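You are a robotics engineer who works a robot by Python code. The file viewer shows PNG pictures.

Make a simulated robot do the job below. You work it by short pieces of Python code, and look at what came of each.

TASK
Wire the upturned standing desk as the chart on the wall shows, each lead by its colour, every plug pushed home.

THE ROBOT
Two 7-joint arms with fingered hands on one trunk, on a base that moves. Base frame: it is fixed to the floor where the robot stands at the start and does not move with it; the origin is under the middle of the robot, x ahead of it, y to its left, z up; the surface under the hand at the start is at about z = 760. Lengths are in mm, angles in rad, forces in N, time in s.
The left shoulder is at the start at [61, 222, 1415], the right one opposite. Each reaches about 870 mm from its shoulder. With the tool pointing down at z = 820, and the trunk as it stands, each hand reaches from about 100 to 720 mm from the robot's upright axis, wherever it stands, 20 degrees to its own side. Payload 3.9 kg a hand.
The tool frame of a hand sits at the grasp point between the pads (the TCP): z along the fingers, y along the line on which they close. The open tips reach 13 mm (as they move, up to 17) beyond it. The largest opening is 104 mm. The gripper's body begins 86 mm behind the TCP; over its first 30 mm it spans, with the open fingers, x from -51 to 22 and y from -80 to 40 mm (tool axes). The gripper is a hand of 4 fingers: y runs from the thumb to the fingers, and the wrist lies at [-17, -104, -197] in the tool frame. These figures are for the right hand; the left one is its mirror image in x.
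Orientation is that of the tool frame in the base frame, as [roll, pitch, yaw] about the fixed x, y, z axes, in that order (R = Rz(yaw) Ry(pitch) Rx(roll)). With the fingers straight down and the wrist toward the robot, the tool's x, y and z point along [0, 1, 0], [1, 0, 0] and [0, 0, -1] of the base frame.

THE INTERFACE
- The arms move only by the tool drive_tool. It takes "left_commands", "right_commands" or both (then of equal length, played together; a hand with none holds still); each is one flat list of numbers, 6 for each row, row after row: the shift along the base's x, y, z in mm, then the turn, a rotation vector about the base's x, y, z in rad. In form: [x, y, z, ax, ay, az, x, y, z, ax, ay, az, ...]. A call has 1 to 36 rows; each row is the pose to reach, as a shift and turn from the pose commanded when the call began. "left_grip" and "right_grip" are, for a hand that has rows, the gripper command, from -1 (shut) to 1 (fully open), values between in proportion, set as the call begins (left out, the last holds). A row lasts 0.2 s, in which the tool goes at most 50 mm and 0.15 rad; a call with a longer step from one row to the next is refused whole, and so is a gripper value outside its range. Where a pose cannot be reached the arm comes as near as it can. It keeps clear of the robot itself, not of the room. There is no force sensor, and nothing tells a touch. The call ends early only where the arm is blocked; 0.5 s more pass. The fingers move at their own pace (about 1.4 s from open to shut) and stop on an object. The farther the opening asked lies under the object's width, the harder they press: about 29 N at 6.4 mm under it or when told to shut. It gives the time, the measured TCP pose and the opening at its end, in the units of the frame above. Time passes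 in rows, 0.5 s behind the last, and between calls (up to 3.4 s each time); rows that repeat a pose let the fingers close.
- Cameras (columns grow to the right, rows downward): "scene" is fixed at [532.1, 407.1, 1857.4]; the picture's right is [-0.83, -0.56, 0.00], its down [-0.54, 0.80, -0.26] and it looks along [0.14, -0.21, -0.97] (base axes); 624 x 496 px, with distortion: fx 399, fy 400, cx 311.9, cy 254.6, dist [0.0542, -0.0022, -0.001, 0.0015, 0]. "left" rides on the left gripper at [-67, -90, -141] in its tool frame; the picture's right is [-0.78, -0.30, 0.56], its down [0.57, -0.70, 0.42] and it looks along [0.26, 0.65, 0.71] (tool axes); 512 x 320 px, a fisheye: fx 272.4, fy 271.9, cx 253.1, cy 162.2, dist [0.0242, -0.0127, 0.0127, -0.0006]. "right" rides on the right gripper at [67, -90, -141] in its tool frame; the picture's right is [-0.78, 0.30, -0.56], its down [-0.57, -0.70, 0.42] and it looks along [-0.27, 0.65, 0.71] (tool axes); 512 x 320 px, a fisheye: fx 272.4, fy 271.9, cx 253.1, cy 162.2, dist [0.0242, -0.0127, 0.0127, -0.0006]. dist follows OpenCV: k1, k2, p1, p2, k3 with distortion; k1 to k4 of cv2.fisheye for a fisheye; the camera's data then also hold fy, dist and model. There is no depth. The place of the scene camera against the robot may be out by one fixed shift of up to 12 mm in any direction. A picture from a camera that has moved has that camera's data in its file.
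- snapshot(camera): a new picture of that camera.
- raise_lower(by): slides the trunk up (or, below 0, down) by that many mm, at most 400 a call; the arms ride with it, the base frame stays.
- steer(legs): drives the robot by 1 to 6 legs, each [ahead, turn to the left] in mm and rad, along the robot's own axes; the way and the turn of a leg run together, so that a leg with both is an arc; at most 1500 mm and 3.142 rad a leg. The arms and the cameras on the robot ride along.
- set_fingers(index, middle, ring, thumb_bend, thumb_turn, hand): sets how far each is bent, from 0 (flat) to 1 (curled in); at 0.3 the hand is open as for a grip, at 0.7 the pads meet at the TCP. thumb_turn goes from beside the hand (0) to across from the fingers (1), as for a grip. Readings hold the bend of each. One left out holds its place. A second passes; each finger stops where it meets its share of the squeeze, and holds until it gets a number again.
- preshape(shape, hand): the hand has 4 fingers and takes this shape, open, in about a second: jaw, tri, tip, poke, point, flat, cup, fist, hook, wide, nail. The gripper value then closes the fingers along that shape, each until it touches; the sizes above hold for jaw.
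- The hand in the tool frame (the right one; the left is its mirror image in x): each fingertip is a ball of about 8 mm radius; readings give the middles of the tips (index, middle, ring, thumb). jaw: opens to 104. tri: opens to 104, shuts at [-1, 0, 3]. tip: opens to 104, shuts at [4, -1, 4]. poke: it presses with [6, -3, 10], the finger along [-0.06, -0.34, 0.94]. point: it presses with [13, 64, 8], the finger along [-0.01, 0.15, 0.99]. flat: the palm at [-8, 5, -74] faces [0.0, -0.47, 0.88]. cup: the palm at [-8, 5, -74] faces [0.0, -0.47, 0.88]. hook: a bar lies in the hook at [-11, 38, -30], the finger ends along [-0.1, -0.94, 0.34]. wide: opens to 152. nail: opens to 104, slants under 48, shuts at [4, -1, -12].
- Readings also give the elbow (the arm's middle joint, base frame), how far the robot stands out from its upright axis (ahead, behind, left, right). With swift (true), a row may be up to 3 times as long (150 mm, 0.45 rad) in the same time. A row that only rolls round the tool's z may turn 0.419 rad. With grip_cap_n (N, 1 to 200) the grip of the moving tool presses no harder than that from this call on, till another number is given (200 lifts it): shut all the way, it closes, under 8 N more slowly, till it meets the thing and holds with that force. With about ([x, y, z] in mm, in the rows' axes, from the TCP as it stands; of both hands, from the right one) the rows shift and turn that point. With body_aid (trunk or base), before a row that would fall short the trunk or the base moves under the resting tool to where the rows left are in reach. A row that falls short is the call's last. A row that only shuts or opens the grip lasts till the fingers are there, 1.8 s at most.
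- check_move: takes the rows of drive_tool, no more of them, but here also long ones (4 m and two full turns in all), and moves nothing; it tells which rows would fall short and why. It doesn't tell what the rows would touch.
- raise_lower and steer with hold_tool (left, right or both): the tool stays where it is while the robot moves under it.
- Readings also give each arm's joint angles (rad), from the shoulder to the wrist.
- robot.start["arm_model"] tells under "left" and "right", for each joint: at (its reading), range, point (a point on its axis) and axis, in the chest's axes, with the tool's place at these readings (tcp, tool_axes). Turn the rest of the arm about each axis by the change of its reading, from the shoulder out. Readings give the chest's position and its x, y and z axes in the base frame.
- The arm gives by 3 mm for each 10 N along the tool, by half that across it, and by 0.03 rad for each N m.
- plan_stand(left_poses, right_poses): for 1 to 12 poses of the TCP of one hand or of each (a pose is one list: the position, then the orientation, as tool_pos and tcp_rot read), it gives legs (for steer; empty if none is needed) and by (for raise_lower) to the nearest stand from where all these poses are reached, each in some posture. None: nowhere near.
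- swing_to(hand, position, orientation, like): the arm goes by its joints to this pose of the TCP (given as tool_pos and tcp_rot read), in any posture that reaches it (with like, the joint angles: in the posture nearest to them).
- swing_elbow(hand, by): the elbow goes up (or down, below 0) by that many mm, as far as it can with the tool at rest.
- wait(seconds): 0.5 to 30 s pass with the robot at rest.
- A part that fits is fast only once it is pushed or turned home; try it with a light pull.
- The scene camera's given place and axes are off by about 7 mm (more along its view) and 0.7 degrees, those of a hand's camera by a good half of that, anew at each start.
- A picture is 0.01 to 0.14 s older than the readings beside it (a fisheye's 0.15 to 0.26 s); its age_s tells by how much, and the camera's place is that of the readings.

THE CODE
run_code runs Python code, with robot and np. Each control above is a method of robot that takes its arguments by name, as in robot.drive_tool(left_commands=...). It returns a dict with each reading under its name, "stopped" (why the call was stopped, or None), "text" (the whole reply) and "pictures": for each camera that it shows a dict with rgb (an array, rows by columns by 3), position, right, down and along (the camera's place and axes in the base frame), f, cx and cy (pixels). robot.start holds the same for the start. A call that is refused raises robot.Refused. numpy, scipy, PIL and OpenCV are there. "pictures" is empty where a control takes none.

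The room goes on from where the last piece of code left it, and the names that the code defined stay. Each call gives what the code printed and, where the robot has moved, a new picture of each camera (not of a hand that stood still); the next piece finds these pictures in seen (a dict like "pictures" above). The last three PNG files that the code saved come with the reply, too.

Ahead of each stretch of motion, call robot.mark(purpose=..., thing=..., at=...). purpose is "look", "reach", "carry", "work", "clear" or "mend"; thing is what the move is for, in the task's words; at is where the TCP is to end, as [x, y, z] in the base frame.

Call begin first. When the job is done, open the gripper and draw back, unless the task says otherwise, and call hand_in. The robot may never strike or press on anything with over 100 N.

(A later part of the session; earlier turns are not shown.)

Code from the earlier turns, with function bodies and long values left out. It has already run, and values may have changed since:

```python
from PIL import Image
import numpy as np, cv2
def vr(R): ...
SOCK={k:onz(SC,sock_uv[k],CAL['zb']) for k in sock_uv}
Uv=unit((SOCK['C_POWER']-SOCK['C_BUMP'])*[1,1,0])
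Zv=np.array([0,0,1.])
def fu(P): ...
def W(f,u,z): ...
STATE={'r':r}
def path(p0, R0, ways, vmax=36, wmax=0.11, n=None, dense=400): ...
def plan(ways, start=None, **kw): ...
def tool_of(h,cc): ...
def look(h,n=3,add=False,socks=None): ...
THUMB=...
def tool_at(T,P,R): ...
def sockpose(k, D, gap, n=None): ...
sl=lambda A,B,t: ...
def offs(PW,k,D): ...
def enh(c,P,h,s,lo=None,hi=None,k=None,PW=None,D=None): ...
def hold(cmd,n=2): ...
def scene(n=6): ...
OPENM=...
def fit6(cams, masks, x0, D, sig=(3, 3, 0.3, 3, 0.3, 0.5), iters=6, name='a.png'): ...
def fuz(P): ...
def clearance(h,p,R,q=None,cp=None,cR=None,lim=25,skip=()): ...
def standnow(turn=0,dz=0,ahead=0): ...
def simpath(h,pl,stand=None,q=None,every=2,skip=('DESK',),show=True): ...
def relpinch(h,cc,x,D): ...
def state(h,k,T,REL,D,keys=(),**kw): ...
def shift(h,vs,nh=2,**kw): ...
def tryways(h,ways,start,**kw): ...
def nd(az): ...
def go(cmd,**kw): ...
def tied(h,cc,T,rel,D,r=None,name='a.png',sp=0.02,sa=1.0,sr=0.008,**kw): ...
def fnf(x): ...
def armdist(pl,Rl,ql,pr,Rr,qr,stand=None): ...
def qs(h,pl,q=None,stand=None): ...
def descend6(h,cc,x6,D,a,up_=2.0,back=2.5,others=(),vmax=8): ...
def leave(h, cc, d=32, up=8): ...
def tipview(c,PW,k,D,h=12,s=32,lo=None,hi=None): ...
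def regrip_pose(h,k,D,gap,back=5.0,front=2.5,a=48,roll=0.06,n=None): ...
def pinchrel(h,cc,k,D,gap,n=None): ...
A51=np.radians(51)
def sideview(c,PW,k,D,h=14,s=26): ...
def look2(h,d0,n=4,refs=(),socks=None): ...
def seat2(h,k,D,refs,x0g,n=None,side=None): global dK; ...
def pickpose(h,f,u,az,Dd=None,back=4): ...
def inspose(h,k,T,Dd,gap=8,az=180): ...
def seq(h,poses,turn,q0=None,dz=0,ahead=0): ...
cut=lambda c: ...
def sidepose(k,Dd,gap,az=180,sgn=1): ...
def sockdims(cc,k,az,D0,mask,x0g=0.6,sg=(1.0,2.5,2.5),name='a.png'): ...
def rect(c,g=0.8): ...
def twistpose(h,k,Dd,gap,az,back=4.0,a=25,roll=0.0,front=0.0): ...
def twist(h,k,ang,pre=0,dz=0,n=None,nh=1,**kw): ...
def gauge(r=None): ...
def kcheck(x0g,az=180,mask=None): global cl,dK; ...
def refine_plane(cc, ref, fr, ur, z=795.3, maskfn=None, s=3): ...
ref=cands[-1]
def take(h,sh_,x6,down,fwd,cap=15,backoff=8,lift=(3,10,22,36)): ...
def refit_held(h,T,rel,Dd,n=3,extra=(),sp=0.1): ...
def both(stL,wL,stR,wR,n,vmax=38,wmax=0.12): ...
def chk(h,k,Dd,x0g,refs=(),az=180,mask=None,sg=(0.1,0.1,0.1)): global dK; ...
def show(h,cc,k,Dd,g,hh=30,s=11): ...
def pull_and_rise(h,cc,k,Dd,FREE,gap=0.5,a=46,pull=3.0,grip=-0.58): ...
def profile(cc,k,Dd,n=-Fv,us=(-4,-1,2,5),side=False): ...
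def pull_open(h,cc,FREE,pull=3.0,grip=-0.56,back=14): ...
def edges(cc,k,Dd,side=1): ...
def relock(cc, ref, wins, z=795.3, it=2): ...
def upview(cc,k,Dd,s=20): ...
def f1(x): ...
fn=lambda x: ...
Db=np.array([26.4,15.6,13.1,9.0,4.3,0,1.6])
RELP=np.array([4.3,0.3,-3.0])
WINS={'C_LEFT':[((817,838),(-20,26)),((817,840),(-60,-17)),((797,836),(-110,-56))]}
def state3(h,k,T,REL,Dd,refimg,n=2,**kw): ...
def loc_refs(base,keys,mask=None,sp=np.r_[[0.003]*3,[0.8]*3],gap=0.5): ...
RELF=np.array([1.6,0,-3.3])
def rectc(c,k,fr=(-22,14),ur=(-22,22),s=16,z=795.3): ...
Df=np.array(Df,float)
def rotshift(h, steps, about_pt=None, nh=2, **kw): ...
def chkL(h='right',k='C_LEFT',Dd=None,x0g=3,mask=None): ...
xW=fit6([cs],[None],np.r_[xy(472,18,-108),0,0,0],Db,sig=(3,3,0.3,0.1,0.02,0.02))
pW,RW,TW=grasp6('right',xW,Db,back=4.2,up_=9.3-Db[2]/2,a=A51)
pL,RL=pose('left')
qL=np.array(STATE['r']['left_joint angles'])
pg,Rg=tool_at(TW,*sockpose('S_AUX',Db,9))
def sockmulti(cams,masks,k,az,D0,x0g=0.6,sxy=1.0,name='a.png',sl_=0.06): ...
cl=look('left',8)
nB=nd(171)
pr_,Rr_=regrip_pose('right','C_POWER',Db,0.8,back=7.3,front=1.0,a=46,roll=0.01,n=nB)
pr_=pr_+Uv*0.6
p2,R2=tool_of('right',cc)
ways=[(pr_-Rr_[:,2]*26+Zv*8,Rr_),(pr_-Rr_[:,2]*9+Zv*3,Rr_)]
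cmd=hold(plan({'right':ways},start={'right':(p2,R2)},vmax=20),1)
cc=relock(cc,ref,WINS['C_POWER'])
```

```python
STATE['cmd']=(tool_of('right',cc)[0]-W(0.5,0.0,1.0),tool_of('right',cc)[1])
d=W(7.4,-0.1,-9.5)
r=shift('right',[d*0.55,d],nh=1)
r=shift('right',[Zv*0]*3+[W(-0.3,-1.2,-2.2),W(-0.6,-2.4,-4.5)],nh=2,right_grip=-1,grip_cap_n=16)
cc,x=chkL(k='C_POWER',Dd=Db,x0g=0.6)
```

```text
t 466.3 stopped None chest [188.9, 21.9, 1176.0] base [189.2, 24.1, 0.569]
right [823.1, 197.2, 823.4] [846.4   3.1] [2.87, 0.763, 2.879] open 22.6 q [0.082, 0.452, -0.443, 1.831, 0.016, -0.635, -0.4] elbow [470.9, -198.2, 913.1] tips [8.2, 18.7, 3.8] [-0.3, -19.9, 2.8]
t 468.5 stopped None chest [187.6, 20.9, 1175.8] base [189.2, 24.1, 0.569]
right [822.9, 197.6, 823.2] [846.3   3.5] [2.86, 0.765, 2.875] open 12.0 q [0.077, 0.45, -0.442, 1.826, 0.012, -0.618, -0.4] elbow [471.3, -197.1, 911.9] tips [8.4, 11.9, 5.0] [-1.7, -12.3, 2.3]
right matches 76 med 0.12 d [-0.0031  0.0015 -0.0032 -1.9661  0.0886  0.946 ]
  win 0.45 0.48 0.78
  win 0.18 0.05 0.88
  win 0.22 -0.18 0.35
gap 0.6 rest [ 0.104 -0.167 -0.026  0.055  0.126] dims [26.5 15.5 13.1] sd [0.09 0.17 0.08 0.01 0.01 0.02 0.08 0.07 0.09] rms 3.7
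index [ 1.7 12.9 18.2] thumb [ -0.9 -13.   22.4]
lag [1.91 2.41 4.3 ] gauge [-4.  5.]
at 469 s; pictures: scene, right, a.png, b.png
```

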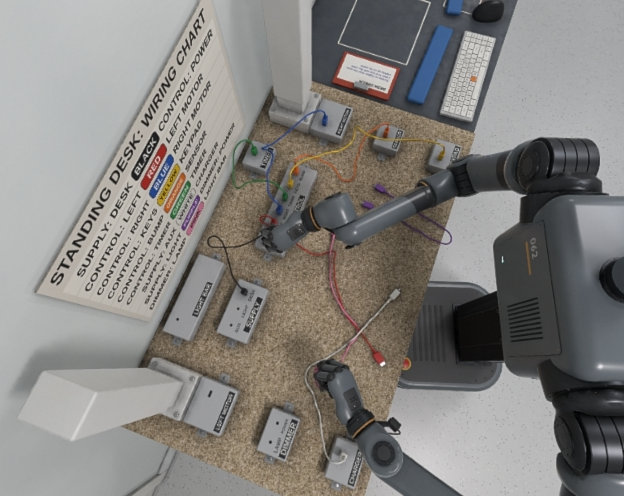

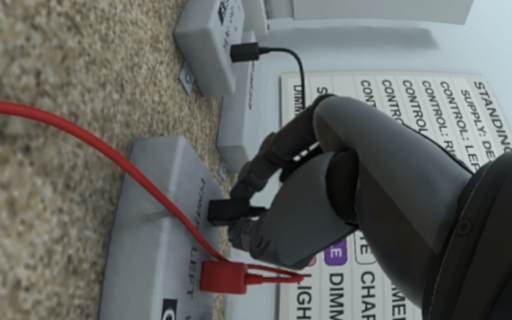

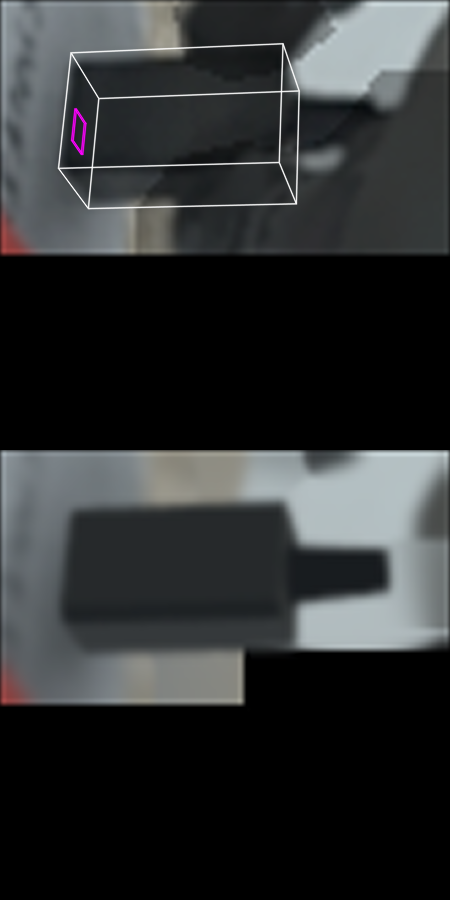

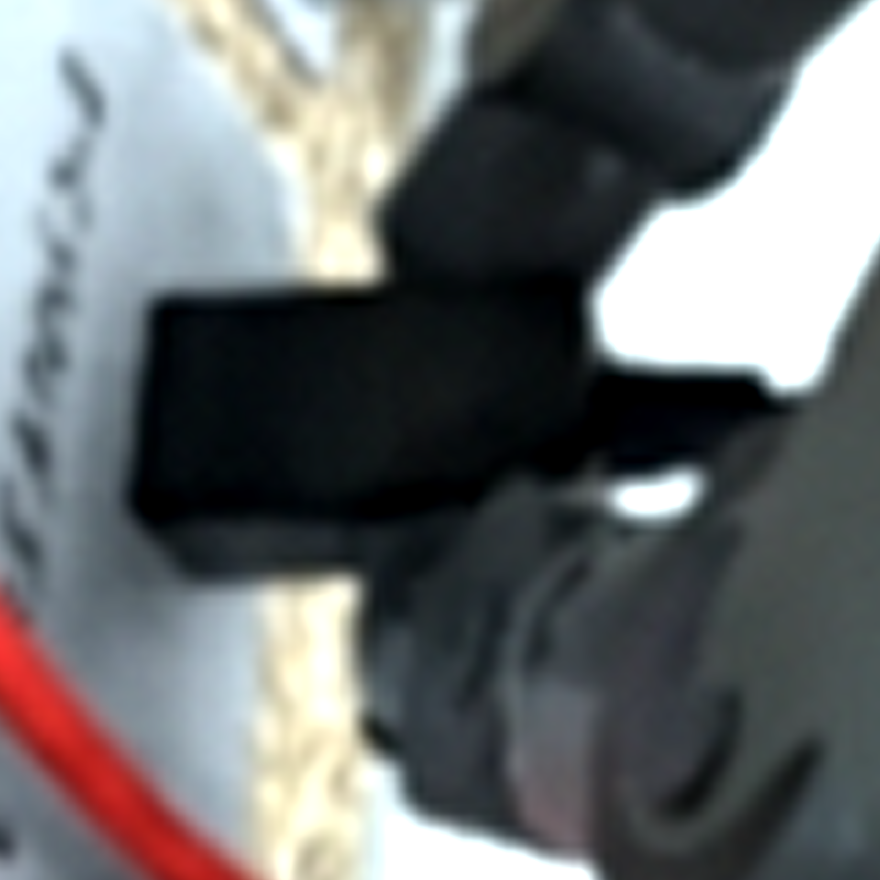

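```python
r=shift('right',[W(-0.6,-1.6,-2),W(-1.2,-3.4,-4.2)],nh=2)
cc,x=chkL(k='C_POWER',Dd=Db,x0g=0.6)
```

```text
t 469.4 stopped None chest [187.4, 22.5, 1175.6] base [189.2, 24.2, 0.569]
right [819.9, 194.0, 820.6] [842.5   0.7] [2.853, 0.77, 2.872] open 11.0 q [0.065, 0.45, -0.438, 1.831, 0.007, -0.604, -0.4] elbow [467.8, -200.0, 911.8] tips [8.9, 12.9, 4.0] [-1.7, -12.3, 2.3]
right matches 71 med 0.13 d [-0.0033  0.0012 -0.0026 -0.3528 -0.3753  1.0867]
  win 0.48 0.48 0.73
  win 0.45 -0.08 0.86
  win 0.45 -0.22 0.37
gap 0.44 rest [ 0.027 -0.194  0.016  0.007  0.109] dims [26.4 15.5 13.1] sd [0.09 0.16 0.08 0.01 0.   0.02 0.08 0.07 0.1 ] rms 4.1
index [-1.  12.2 18.3] thumb [ -2.8 -14.9  21.7]
lag [1.19 3.83 7.89] gauge [-9.  5.]
at 469 s; pictures: scene, a.png, b.png
```

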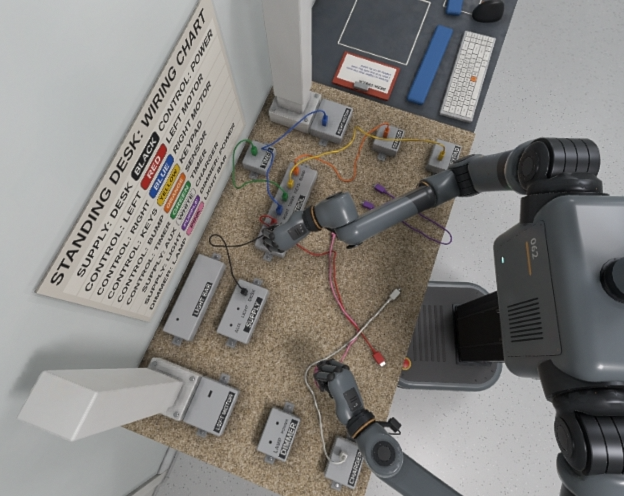

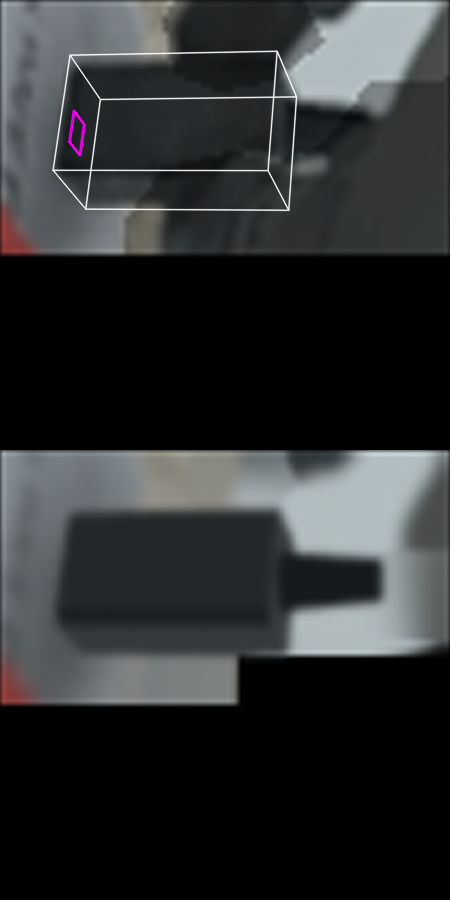

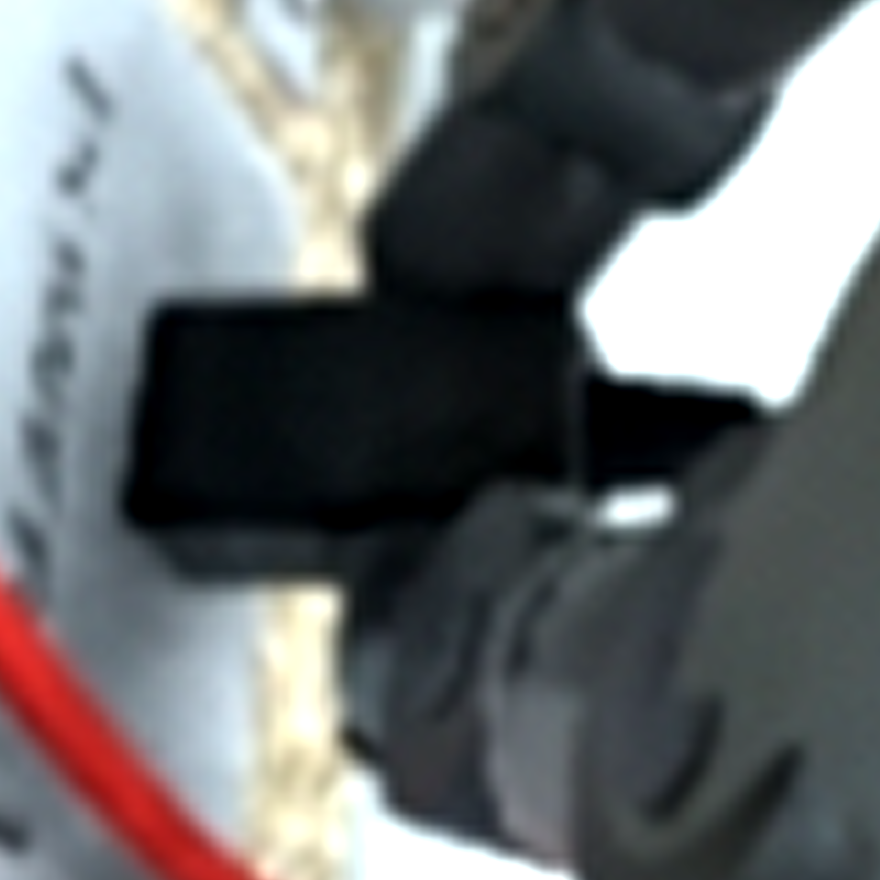

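```python
r=shift('right',[W(0.2,-1.0,-2),W(0.5,-2.0,-4.2)],nh=2)
cc,x=chkL(k='C_POWER',Dd=Db,x0g=0.4)
```

```text
t 470.3 stopped None chest [186.8, 21.7, 1175.5] base [189.2, 24.1, 0.569]
right [821.0, 193.5, 821.0] [843.5  -0. ] [2.845, 0.769, 2.868] open 11.1 q [0.061, 0.452, -0.438, 1.826, 0.009, -0.592, -0.401] elbow [465.2, -200.7, 910.8] tips [8.2, 13.7, 4.0] [-2.2, -11.1, 2.5]
right matches 70 med 0.13 d [-0.0037  0.002  -0.0026 -1.5632 -0.4411  0.5648]
  win 0.18 0.25 0.75
  win 0.12 -0.08 0.88
  win 0.15 -0.18 0.37
gap 0.31 rest [ 0.212 -0.468  0.003  0.018  0.113] dims [26.4 15.5 13.1] sd [0.08 0.17 0.09 0.01 0.01 0.02 0.08 0.08 0.1 ] rms 3.9
index [-0.6 11.7 17.6] thumb [ -2.3 -15.   20.8]
lag [ 0.44  4.86 10.75] gauge [-15.   5.]
at 470 s; pictures: scene, a.png, b.png
```

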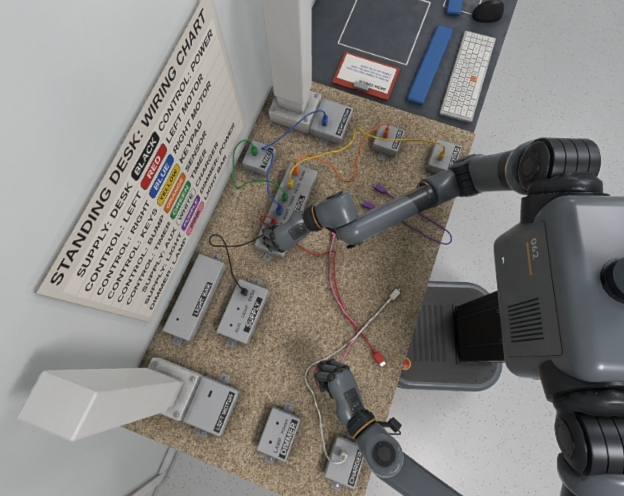

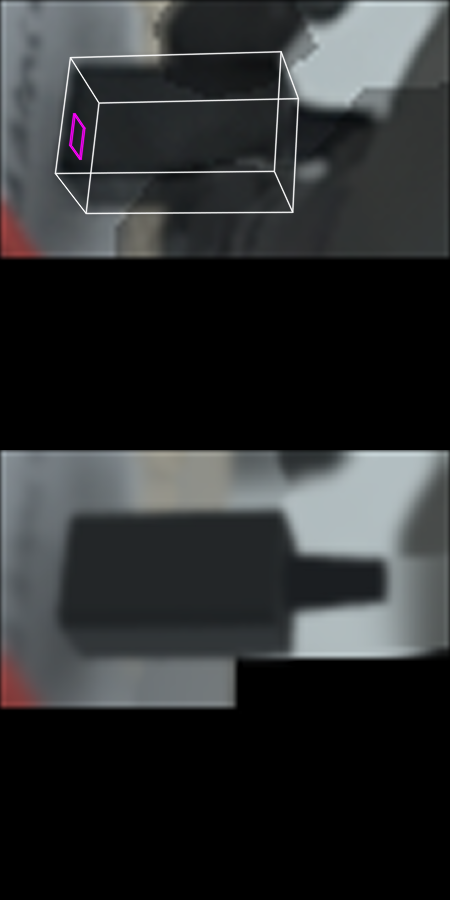

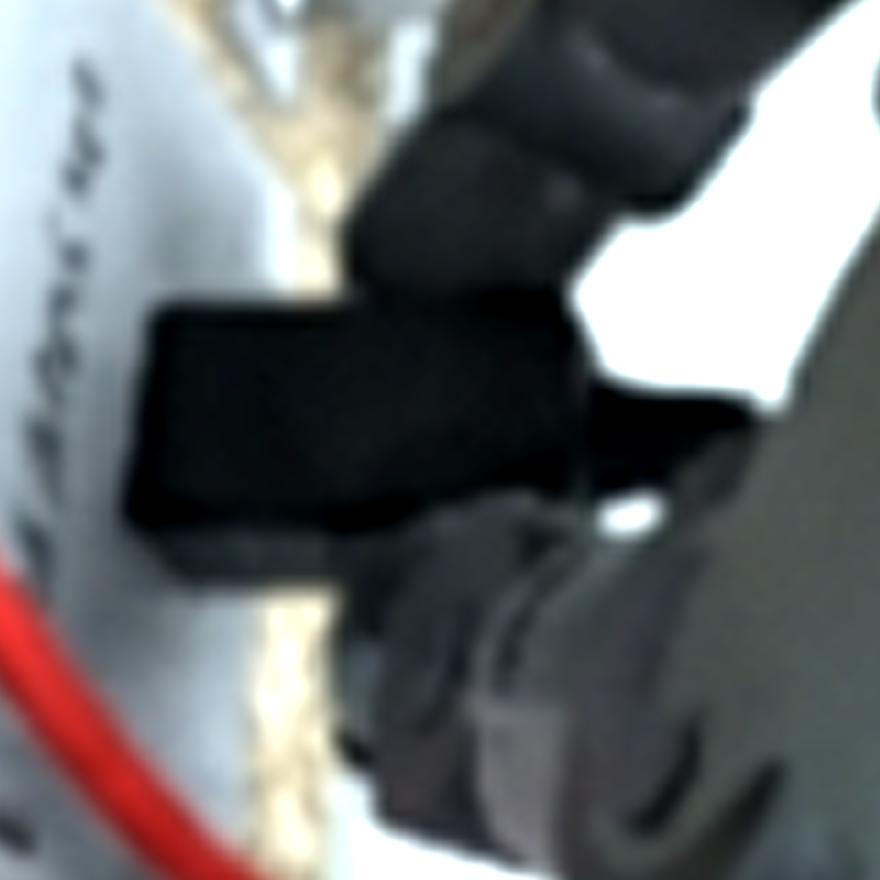

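```python
FREE=W(0.5,0.0,1.0)
robot.mark(purpose='clear',thing='black plug in CONTROL POWER',at=[float(v) for v in tool_of('right',cc)[0]+W(-15,0,15)])
r=pull_open('right',cc,FREE,pull=3.0,grip=-0.56,back=22)
cc,x=chkL(k='C_POWER',Dd=Db,x0g=0.4,mask=OPENM['right'])
xb=sockdims(cc,'C_LEFT',180,Df,OPENM['right'],x0g=0.6,sg=(0.1,0.1,0.1),name=None)
Image.fromarray(np.hstack([upview(cc,'C_POWER',Db),upview(cc,'C_LEFT',Df)])).save('a.png')
```

```text
t 471.2 stopped None chest [190.3, 22.8, 1174.3] base [189.2, 24.1, 0.567]
right [821.1, 194.7, 822.6] [843.9   1.1] [2.87, 0.762, 2.881] open 11.7 q [0.075, 0.457, -0.442, 1.836, 0.017, -0.63, -0.398] elbow [471.2, -198.0, 913.2] tips [8.1, 12.5, 4.6] [-0.2, -13.6, 2.1]
pull gauge [6. 6.]
t 473.4 stopped None chest [189.9, 22.3, 1174.5] base [189.2, 24.1, 0.569]
right [806.2, 191.5, 839.3] [828.6   1.4] [2.872, 0.764, 2.882] open 19.9 q [0.045, 0.463, -0.447, 1.92, -0.003, -0.686, -0.387] elbow [467.3, -205.3, 914.3] tips [7.5, 17.2, 5.1] [-0.4, -20.2, 3.4]
right matches 98 med 0.11 d [-0.0019  0.0031 -0.0015 -1.4285 -0.3035  0.3598]
  win 0.42 0.42 0.76
  win 0.05 -0.15 0.89
  win 0.18 -0.52 0.37
gap 0.23 rest [ 0.326 -0.325  0.013 -0.023  0.134] dims [26.2 15.5 13. ] sd [0.11 0.17 0.08 0.01 0.   0.02 0.08 0.07 0.1 ] rms 5.9
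index [-13.6  16.6  36.3] thumb [-20.7 -21.   35.9]
lag [1.22 0.47 1.51] gauge [2. 2.]
gap 0.03 rest [ 0.372 -0.259 -0.018  0.003 -0.008] dims [26.6 19.4 12.8] sd [0.1  0.18 0.09 0.01 0.   0.01 0.08 0.06 0.1 ] rms 8.5
at 473 s; pictures: scene, right, b.png, a.png
```

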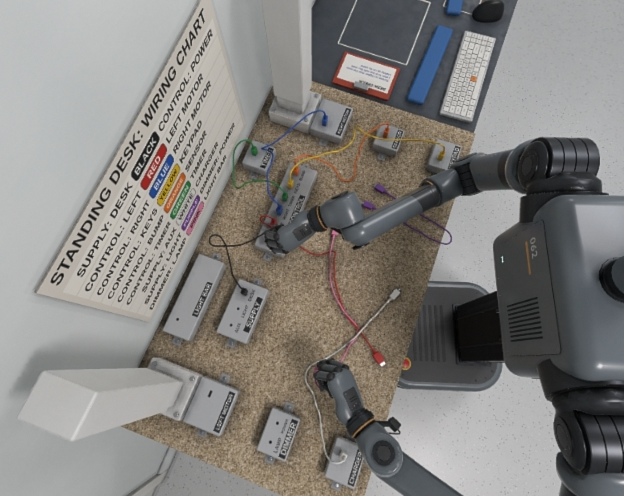

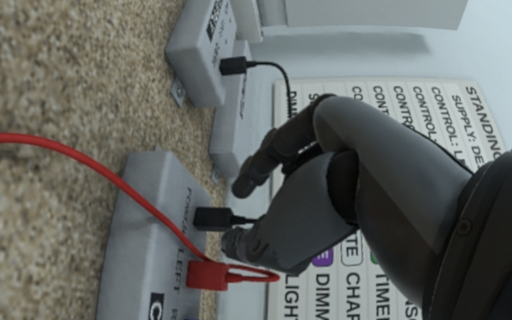

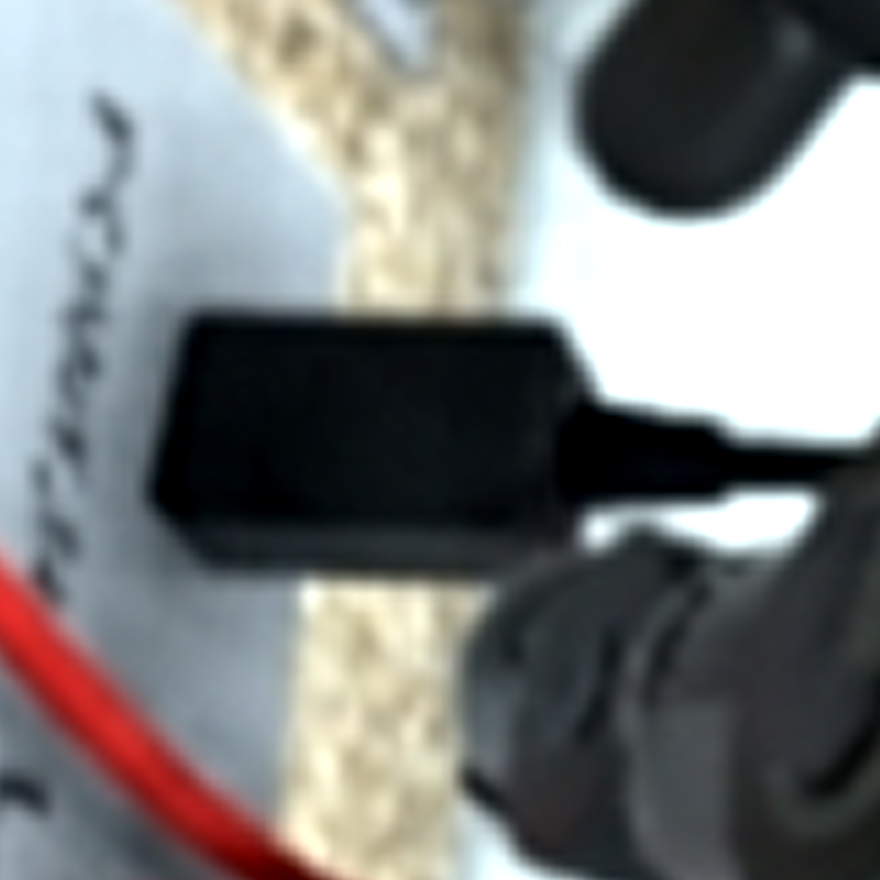

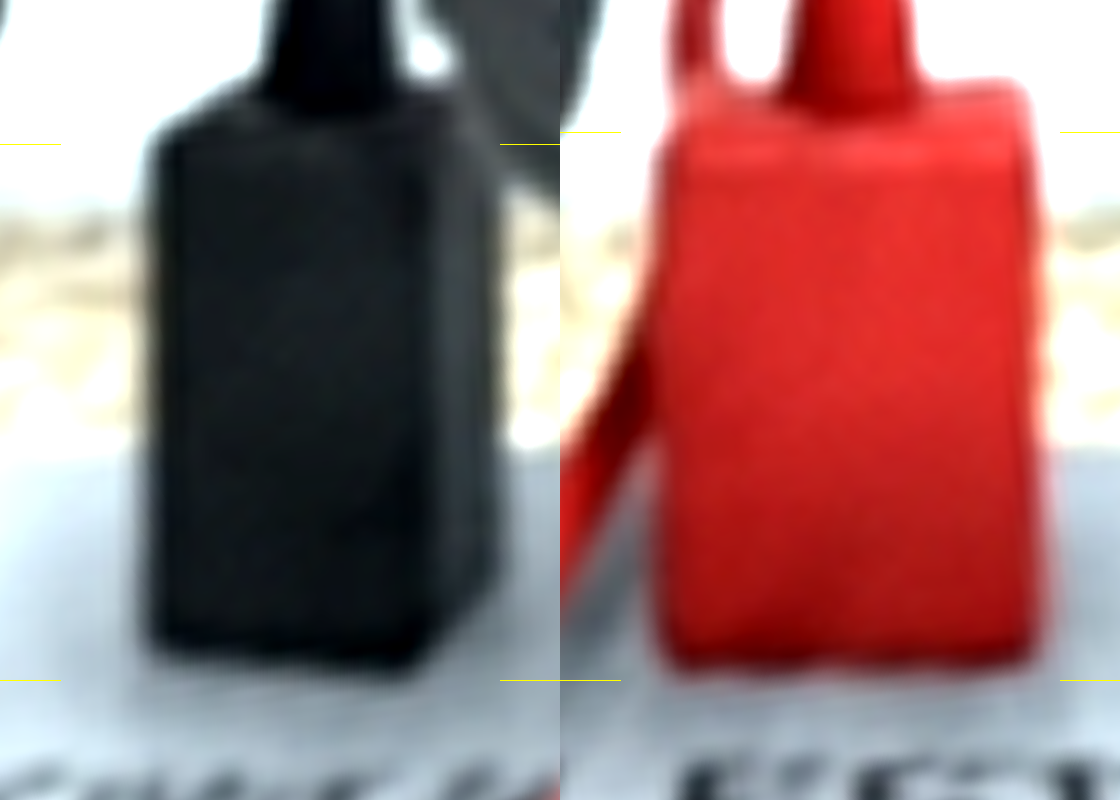

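```python
p2,R2,w1=leave('right',cc,d=34,up=16)
ways=[w1,(W(700,0,920),sl(R2,RW,0.35)),(W(565,20,895),sl(R2,RW,0.8)),(pW+Zv*60,sl(R2,RW,0.99)),(pW+Zv*17,RW)]
print(tryways('right',ways,(p2,R2),vmax=42,wmax=0.13))
pl=path(p2,R2,ways,vmax=42,wmax=0.13);Q=qs('right',pl)
print(min(armdist(pL,RL,qL,*pl[i],Q[i])[0] for i in range(len(pl))),[clearance('right',*pl[i],Q[i],*standnow(),skip=('DESK',)) for i in range(3)])
robot.mark(purpose='reach',thing='white lead: second plug',at=[float(v) for v in pW])
r=go(hold(plan({'right':ways},start={'right':(p2,R2)},vmax=42,wmax=0.13),1),right_grip=-0.56)
cc=look('right',4);cs=scene()
xW=fit6([cc,cs],[OPENM['right'],None],xW,Db,sig=(3,3,0.3,0.3,0.04,0.05))
print(np.round(fu(np.r_[xW[:2],0]),1),np.degrees(xW[2]-0.231))
T_,sh_,rel_=relpinch('right',cc,xW,Db)
```

```text
(20, 'every row is in reach')
102 [{'P_C_POWER': ('idx1', 23), 'Q_C_POWER': ('idx1', 15), 'Q_C_LEFT': ('th1', 25)}, {}, {}]
t 477.5 stopped None chest [189.0, 22.4, 1175.1] base [189.2, 24.1, 0.569]
right [452.5, 136.8, 786.3] [471.8  29.3] [-2.984, -0.672, -2.036] open 19.9 q [0.686, 0.585, -1.091, 1.862, 1.674, -1.703, -0.621] elbow [600.3, -115.4, 992.8] tips [7.5, 17.2, 5.1] [-0.4, -20.2, 3.4]
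right matches 116 med 0.07 d [-0.0046 -0.0012 -0.0001  1.0406  0.3061 -1.4228]
fit [454.8  127.38  -1.76  -0.11   0.01   0.01] sd [0.14 0.12 0.01 0.25 0.02 0.04] rms [9.46, 9.74]
[471.9  19.6] -113.91478068721526
pinch rel plug [-4.4  -2.24 21.52] height 28.0 ball line [ 0.014 -1.     0.01 ]
at 478 s; pictures: scene, right, a.png
```

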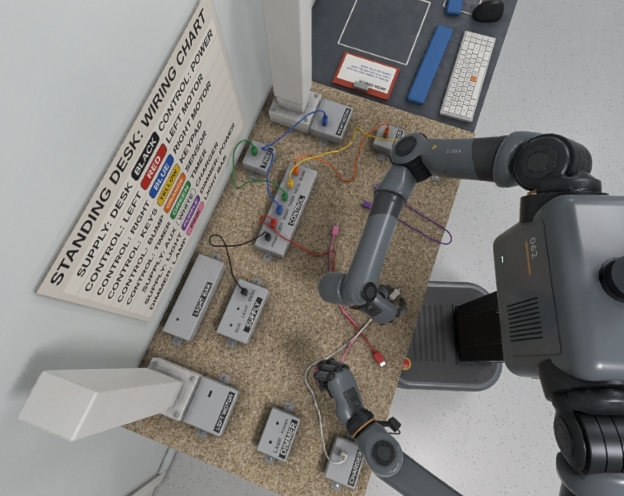

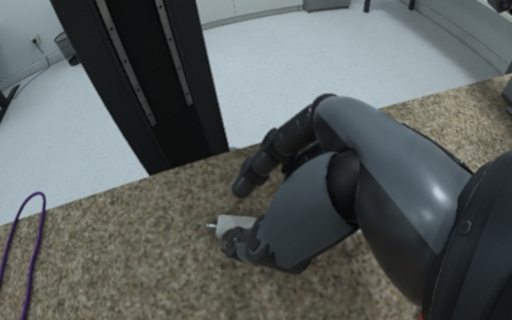

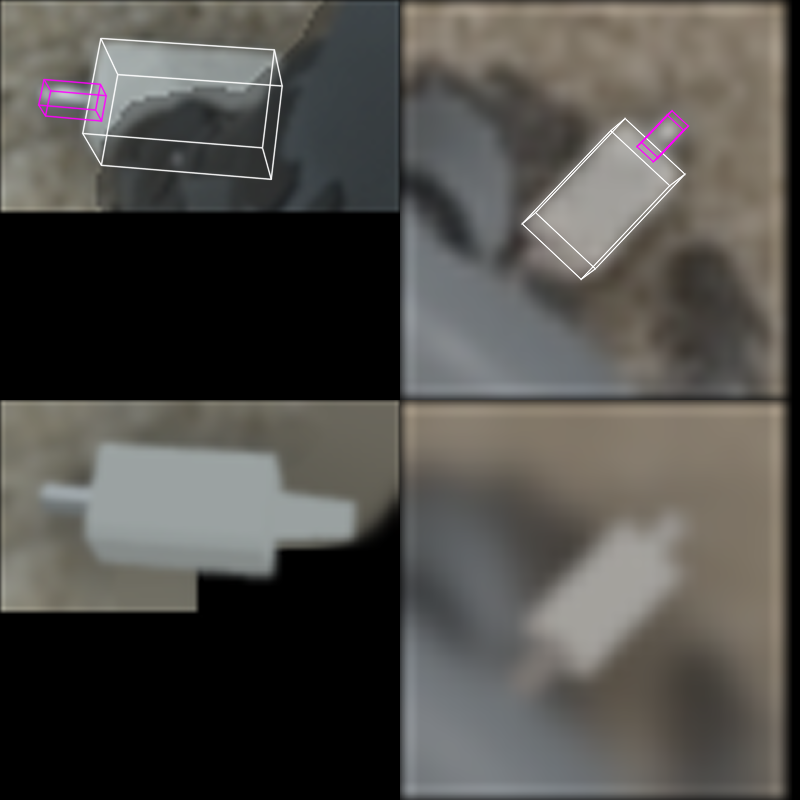

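```python
cc,xb,TW,sh_,rel_=descend6('right',cc,xW,Db,A51,up_=2.6,back=4.5)
print(np.round(fuz(sh_),2))
```

```text
t 479.2 stopped None chest [188.6, 22.4, 1175.1] base [189.2, 24.1, 0.569]
right [456.0, 135.9, 771.1] [475.   27.7] [-2.976, -0.649, -2.049] open 24.5 q [0.674, 0.583, -1.107, 1.84, 1.634, -1.677, -0.651] elbow [599.2, -115.9, 988.3] tips [7.6, 18.0, 4.1] [-0.1, -19.9, 2.6]
right matches 123 med 0.07 d [-0.0017 -0.0017  0.0003  1.4932  0.8124  0.4114]
fit [454.79 127.91  -1.76   0.12   0.06  -0.  ] sd [0.13 0.07 0.01 0.23 0.01 0.01] rms [7.93]
pinch rel plug [-4.16  0.41  3.5 ] height 10.4 ball line [ 0.008 -1.    -0.01 ]
[-0.44  0.19 -0.  ]
at 479 s; pictures: scene, right, a.png, b.png
```

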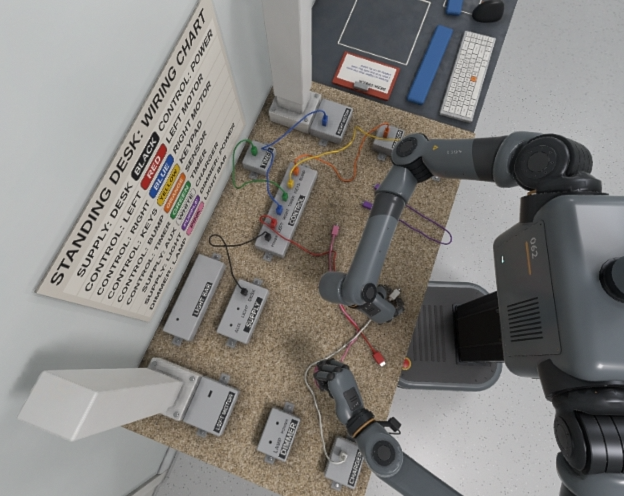

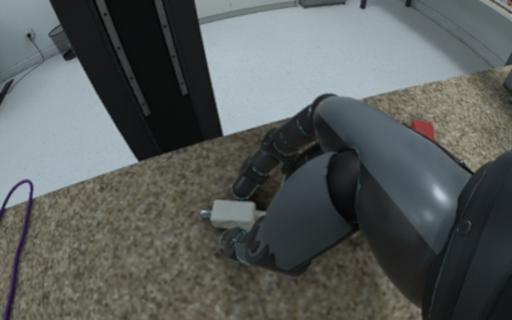

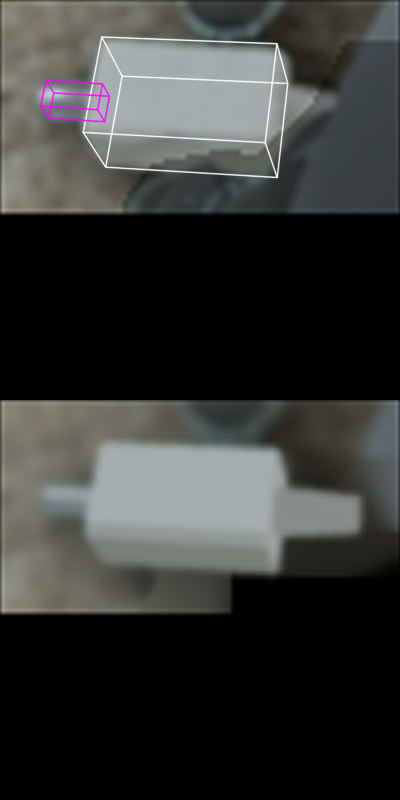

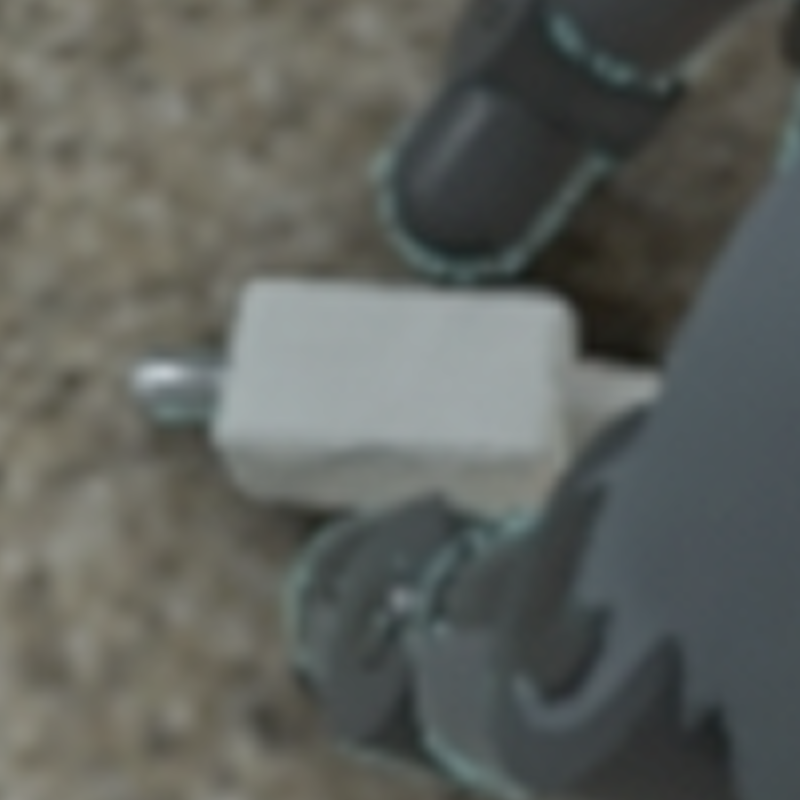

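```python
robot.mark(purpose='carry',thing='white lead: second plug to SUPPLY AUX',at=[float(v) for v in pg])
r=take('right',sh_*0.85,xb,down=2.2,fwd=-0.5,cap=15)
RELW=np.array([4.5,0,-1.8])
print(TW, RELP, RELF)
cc,TW,PW=refit_held('right',TW,RELW,Db)
```

```text
t 479.9 stopped None chest [187.5, 21.1, 1176.1] base [189.1, 24.1, 0.569]
right [455.7, 137.9, 768.5] [475.2  29.7] [-2.976, -0.652, -2.05] open 26.6 q [0.674, 0.578, -1.11, 1.834, 1.634, -1.677, -0.653] elbow [598.5, -114.9, 990.2] tips [8.2, 16.5, 3.0] [1.5, -20.8, 2.6]
t 481.7 stopped None chest [189.1, 21.8, 1175.6] base [189.1, 24.1, 0.569]
right [457.3, 143.8, 801.6] [478.1  35.1] [-2.977, -0.644, -2.049] open 14.5 q [0.702, 0.593, -1.065, 1.892, 1.681, -1.709, -0.595] elbow [606.0, -116.0, 998.7] tips [7.7, 11.8, 1.9] [-0.7, -14.9, 1.7]
(array([ 4.75159704, -0.18302516,  8.73361322]), array([[ 0.72663144, -0.2292066 ,  0.64766588],
       [-0.17766927, -0.97333029, -0.14512676],
       [ 0.66365683, -0.00961665, -0.74797535]])) [ 4.3  0.3 -3. ] [ 1.6  0.  -3.3]
right matches 113 med 0.07 d [-0.0005 -0.001  -0.0007  1.1103  2.1703  2.4256]
in hand change [-0.511  0.539 -0.124 -0.021 -0.025  0.08 ] sd [0.11  0.109 0.18  0.016 0.02  0.01 ] rms [7.7]
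rel [ 3.97  0.26 -2.02]
in hand change [-0.505  0.291 -0.094 -0.025 -0.022  0.008] sd [0.108 0.116 0.179 0.016 0.018 0.009] rms [7.6]
rel [ 3.95  0.31 -1.98]
in hand change [-0.557  0.299 -0.112 -0.022 -0.001 -0.001] sd [0.105 0.117 0.177 0.016 0.019 0.01 ] rms [7.6]
rel [ 3.94  0.35 -1.91]
[[-0.324 -0.946 -0.021]
 [ 0.944 -0.322 -0.071]
 [ 0.061 -0.043  0.997]] tool-plug angle 51.2
at 482 s; pictures: scene, right, a.png, b.png
```

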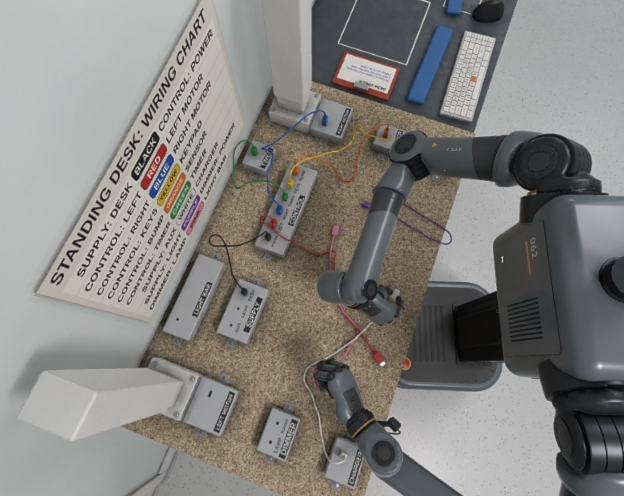

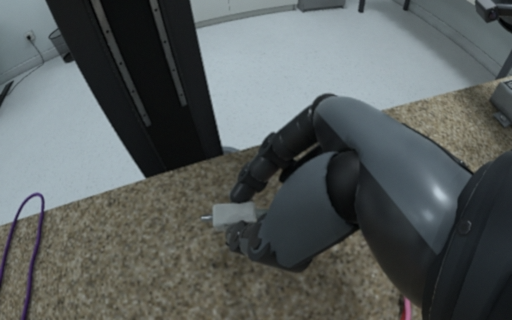

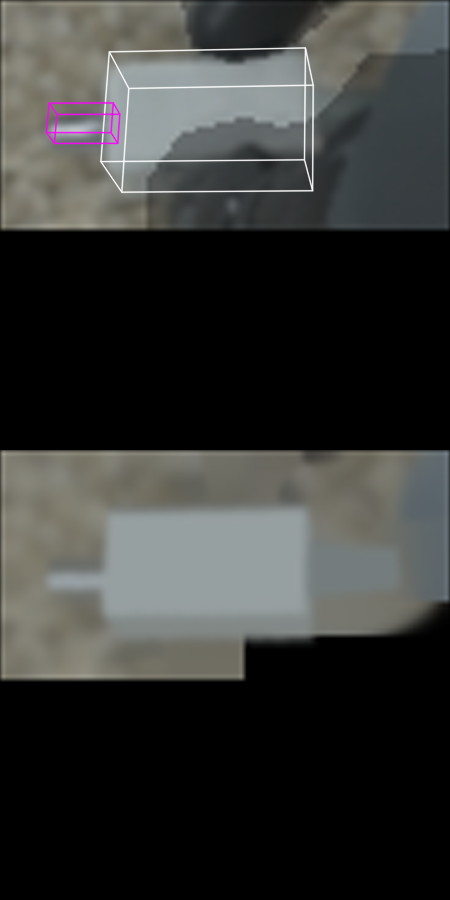

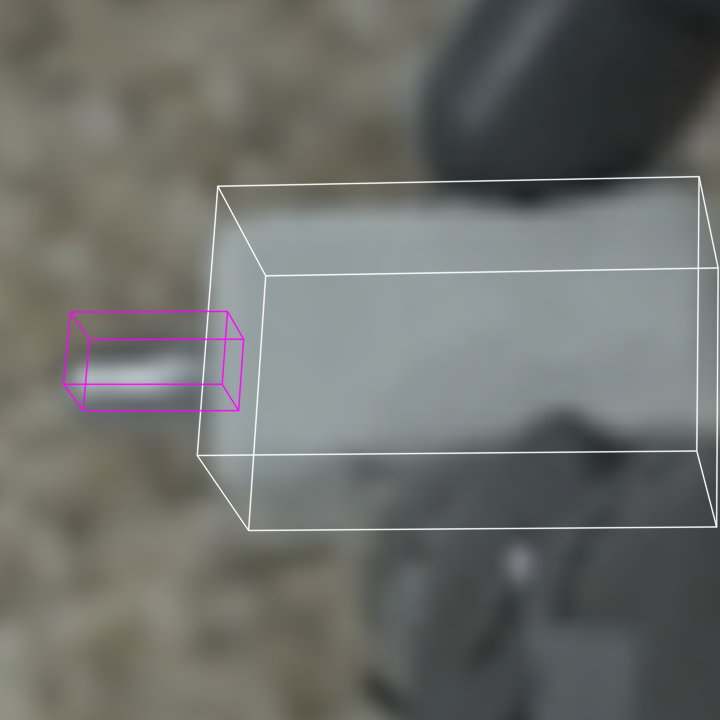

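```python
p2,R2=tool_of('right',cc)
pg,Rg=tool_at(TW,*sockpose('S_AUX',Db,9))
ways2=[(W(575,50,838),sl(R2,Rg,0.15)),(W(700,120,880),sl(R2,Rg,0.6)),(pg+W(-30,-22,38),sl(R2,Rg,0.97)),(pg+Zv*8,Rg),(pg,Rg)]
print(tryways('right',ways2,(p2,R2),vmax=36,wmax=0.12))
pl2=path(p2,R2,ways2,vmax=36,wmax=0.12);Q2=qs('right',pl2)
for i in list(range(0,len(pl2),3))+[len(pl2)-1]: print(i,np.round(fuz(pl2[i][0])),np.round(Q2[i],2),armdist(pL,RL,qL,*pl2[i],Q2[i]),clearance('right',*pl2[i],Q2[i],*standnow(),skip=('DESK',)))
r=go(hold(plan({'right':ways2},start={'right':(p2,R2)},vmax=36,wmax=0.12),2))
STATE['cmd']=(pg,Rg)
cl=look('left',3);Image.fromarray(cl['rgb']).resize((1024,640),Image.BICUBIC).save('c.png')
```

```text
(21, 'every row is in reach')
0 [493.  37. 804.] [ 0.78  0.64 -1.11  1.89  1.72 -1.64 -0.61] (105, 'idx3', 'wrist') {}
3 [582.  52. 841.] [ 0.88  0.78 -1.04  1.91  1.69 -1.51 -0.63] (97, 'idx3', 'palmR') {}
6 [635.  76. 864.] [ 0.89  0.89 -1.01  2.02  1.49 -1.29 -0.52] (114, 'idx3', 'palmR') {}
9 [679. 105. 878.] [ 0.85  0.92 -1.02  2.1   1.14 -1.09 -0.31] (108, 'idx3', 'idx3') {}
12 [731. 147. 880.] [ 0.78  0.82 -1.07  2.02  0.63 -0.95 -0.07] (108, 'mid1', 'idx3') {}
15 [788. 206. 876.] [ 0.71  0.55 -1.07  1.72  0.05 -0.84  0.17] (100, 'idx3', 'cam') {}
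18 [846. 254. 848.] [ 0.72  0.28 -1.01  1.23 -0.42 -0.63  0.45] (66, 'idx3', 'j6') {}
19 [847. 255. 835.] [ 0.7   0.25 -1.01  1.18 -0.49 -0.59  0.49] (68, 'idx2', 'j6') {'SUPPLY': ('th1', 24)}
t 486.4 stopped None chest [189.4, 22.0, 1176.0] base [189.2, 24.1, 0.569]
right [766.6, 441.6, 836.8] [847.5 253.9] [2.738, 0.812, 2.866] open 13.6 q [0.658, 0.213, -0.925, 1.189, -0.475, -0.572, 0.382] elbow [545.1, -32.6, 961.9] tips [7.7, 11.8, 1.9] [0.2, -14.9, 3.2]
left matches 155 med 0.11 d [-0.0014  0.0031 -0.0009  0.4759  0.9583 -0.9009]
at 487 s; pictures: scene, right, c.png
```

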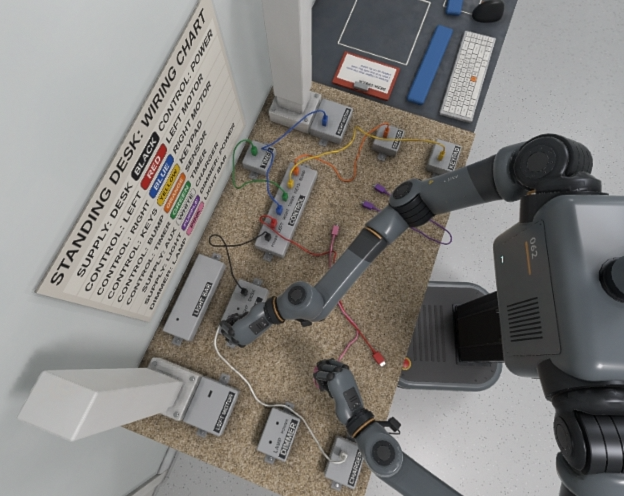

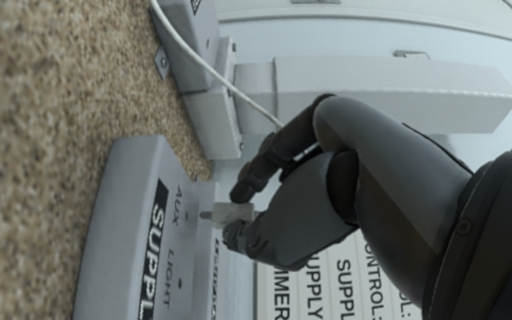

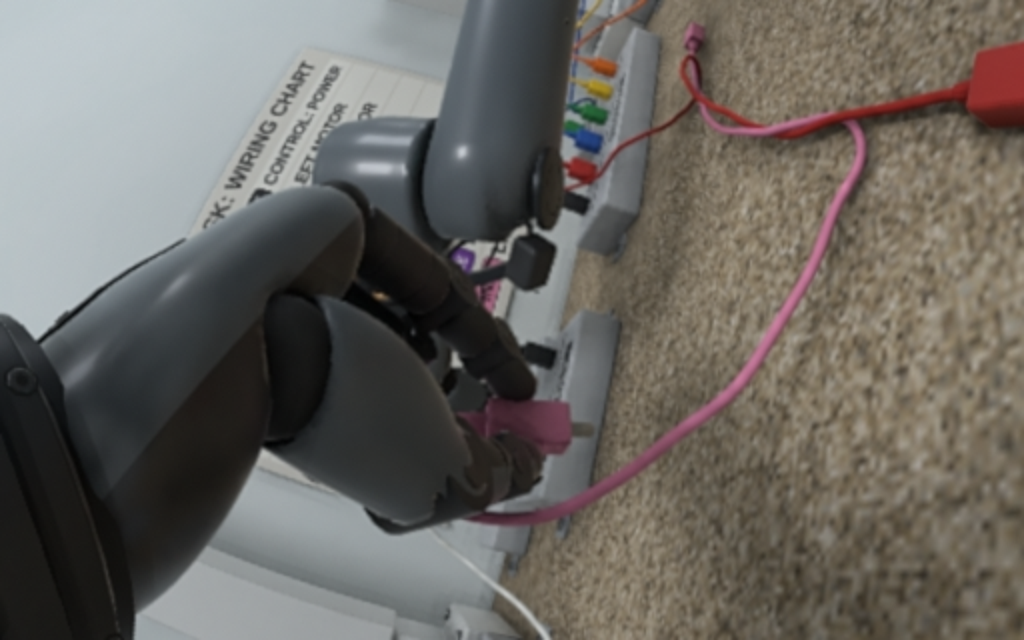

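```python
RELW=np.array([4.0,0.2,-1.9])
cc,TW,PW=state('right','S_AUX',TW,RELW,Db,keys=['S_AUX','S_LIGHT'],sp=0.1,sr=0.02)
TW,PW=tied('right',cc,TW,RELW,Db,sa=2,sp=0.1,sr=0.02);print('TIP',*offs(PW,'S_AUX',Db));pinchrel('right',cc,'S_AUX',Db,0)
Image.fromarray(tipview(cc,PW,'S_AUX',Db,h=24,s=14)).save('b.png')
Image.fromarray(np.hstack([rectc(ref,'S_AUX',fr=(-40,14),ur=(-60,22),s=8),rectc(cc,'S_AUX',fr=(-40,14),ur=(-60,22),s=8)])).save('c.png')
```

```text
{'S_AUX': ([-0.1, 0.21], [-0.21, -0.16], 2.8), 'S_LIGHT': ([-0.24, 1.06], [-0.72, -0.27], 3.0)}
right matches 54 med 0.13 d [-0.0024  0.0012 -0.0017 -0.7677 -1.0527  1.619 ]
lag (tool - command) [0.89 0.33 1.3 ] [0.    0.005 0.006]
in hand change [-0.565  0.319 -0.114 -0.007  0.007 -0.033] sd [0.138 0.116 0.187 0.018 0.025 0.012] rms [9.9]
rel [ 3.43  0.65 -1.99]
TIP [ 1.29  1.07 10.01] [ 0.001  0.033 -0.013]
in hand change [-0.551  0.426 -0.075  0.001 -0.017  0.009] sd [0.142 0.116 0.188 0.018 0.027 0.012] rms [9.8]
rel [ 3.42  0.59 -2.03]
TIP [0.9  0.88 9.99] [-0.016  0.024 -0.006]
index [-0.8 14.7 36.9] thumb [ -0.6 -13.   34.4]
at 487 s; pictures: a.png, b.png, c.png
```

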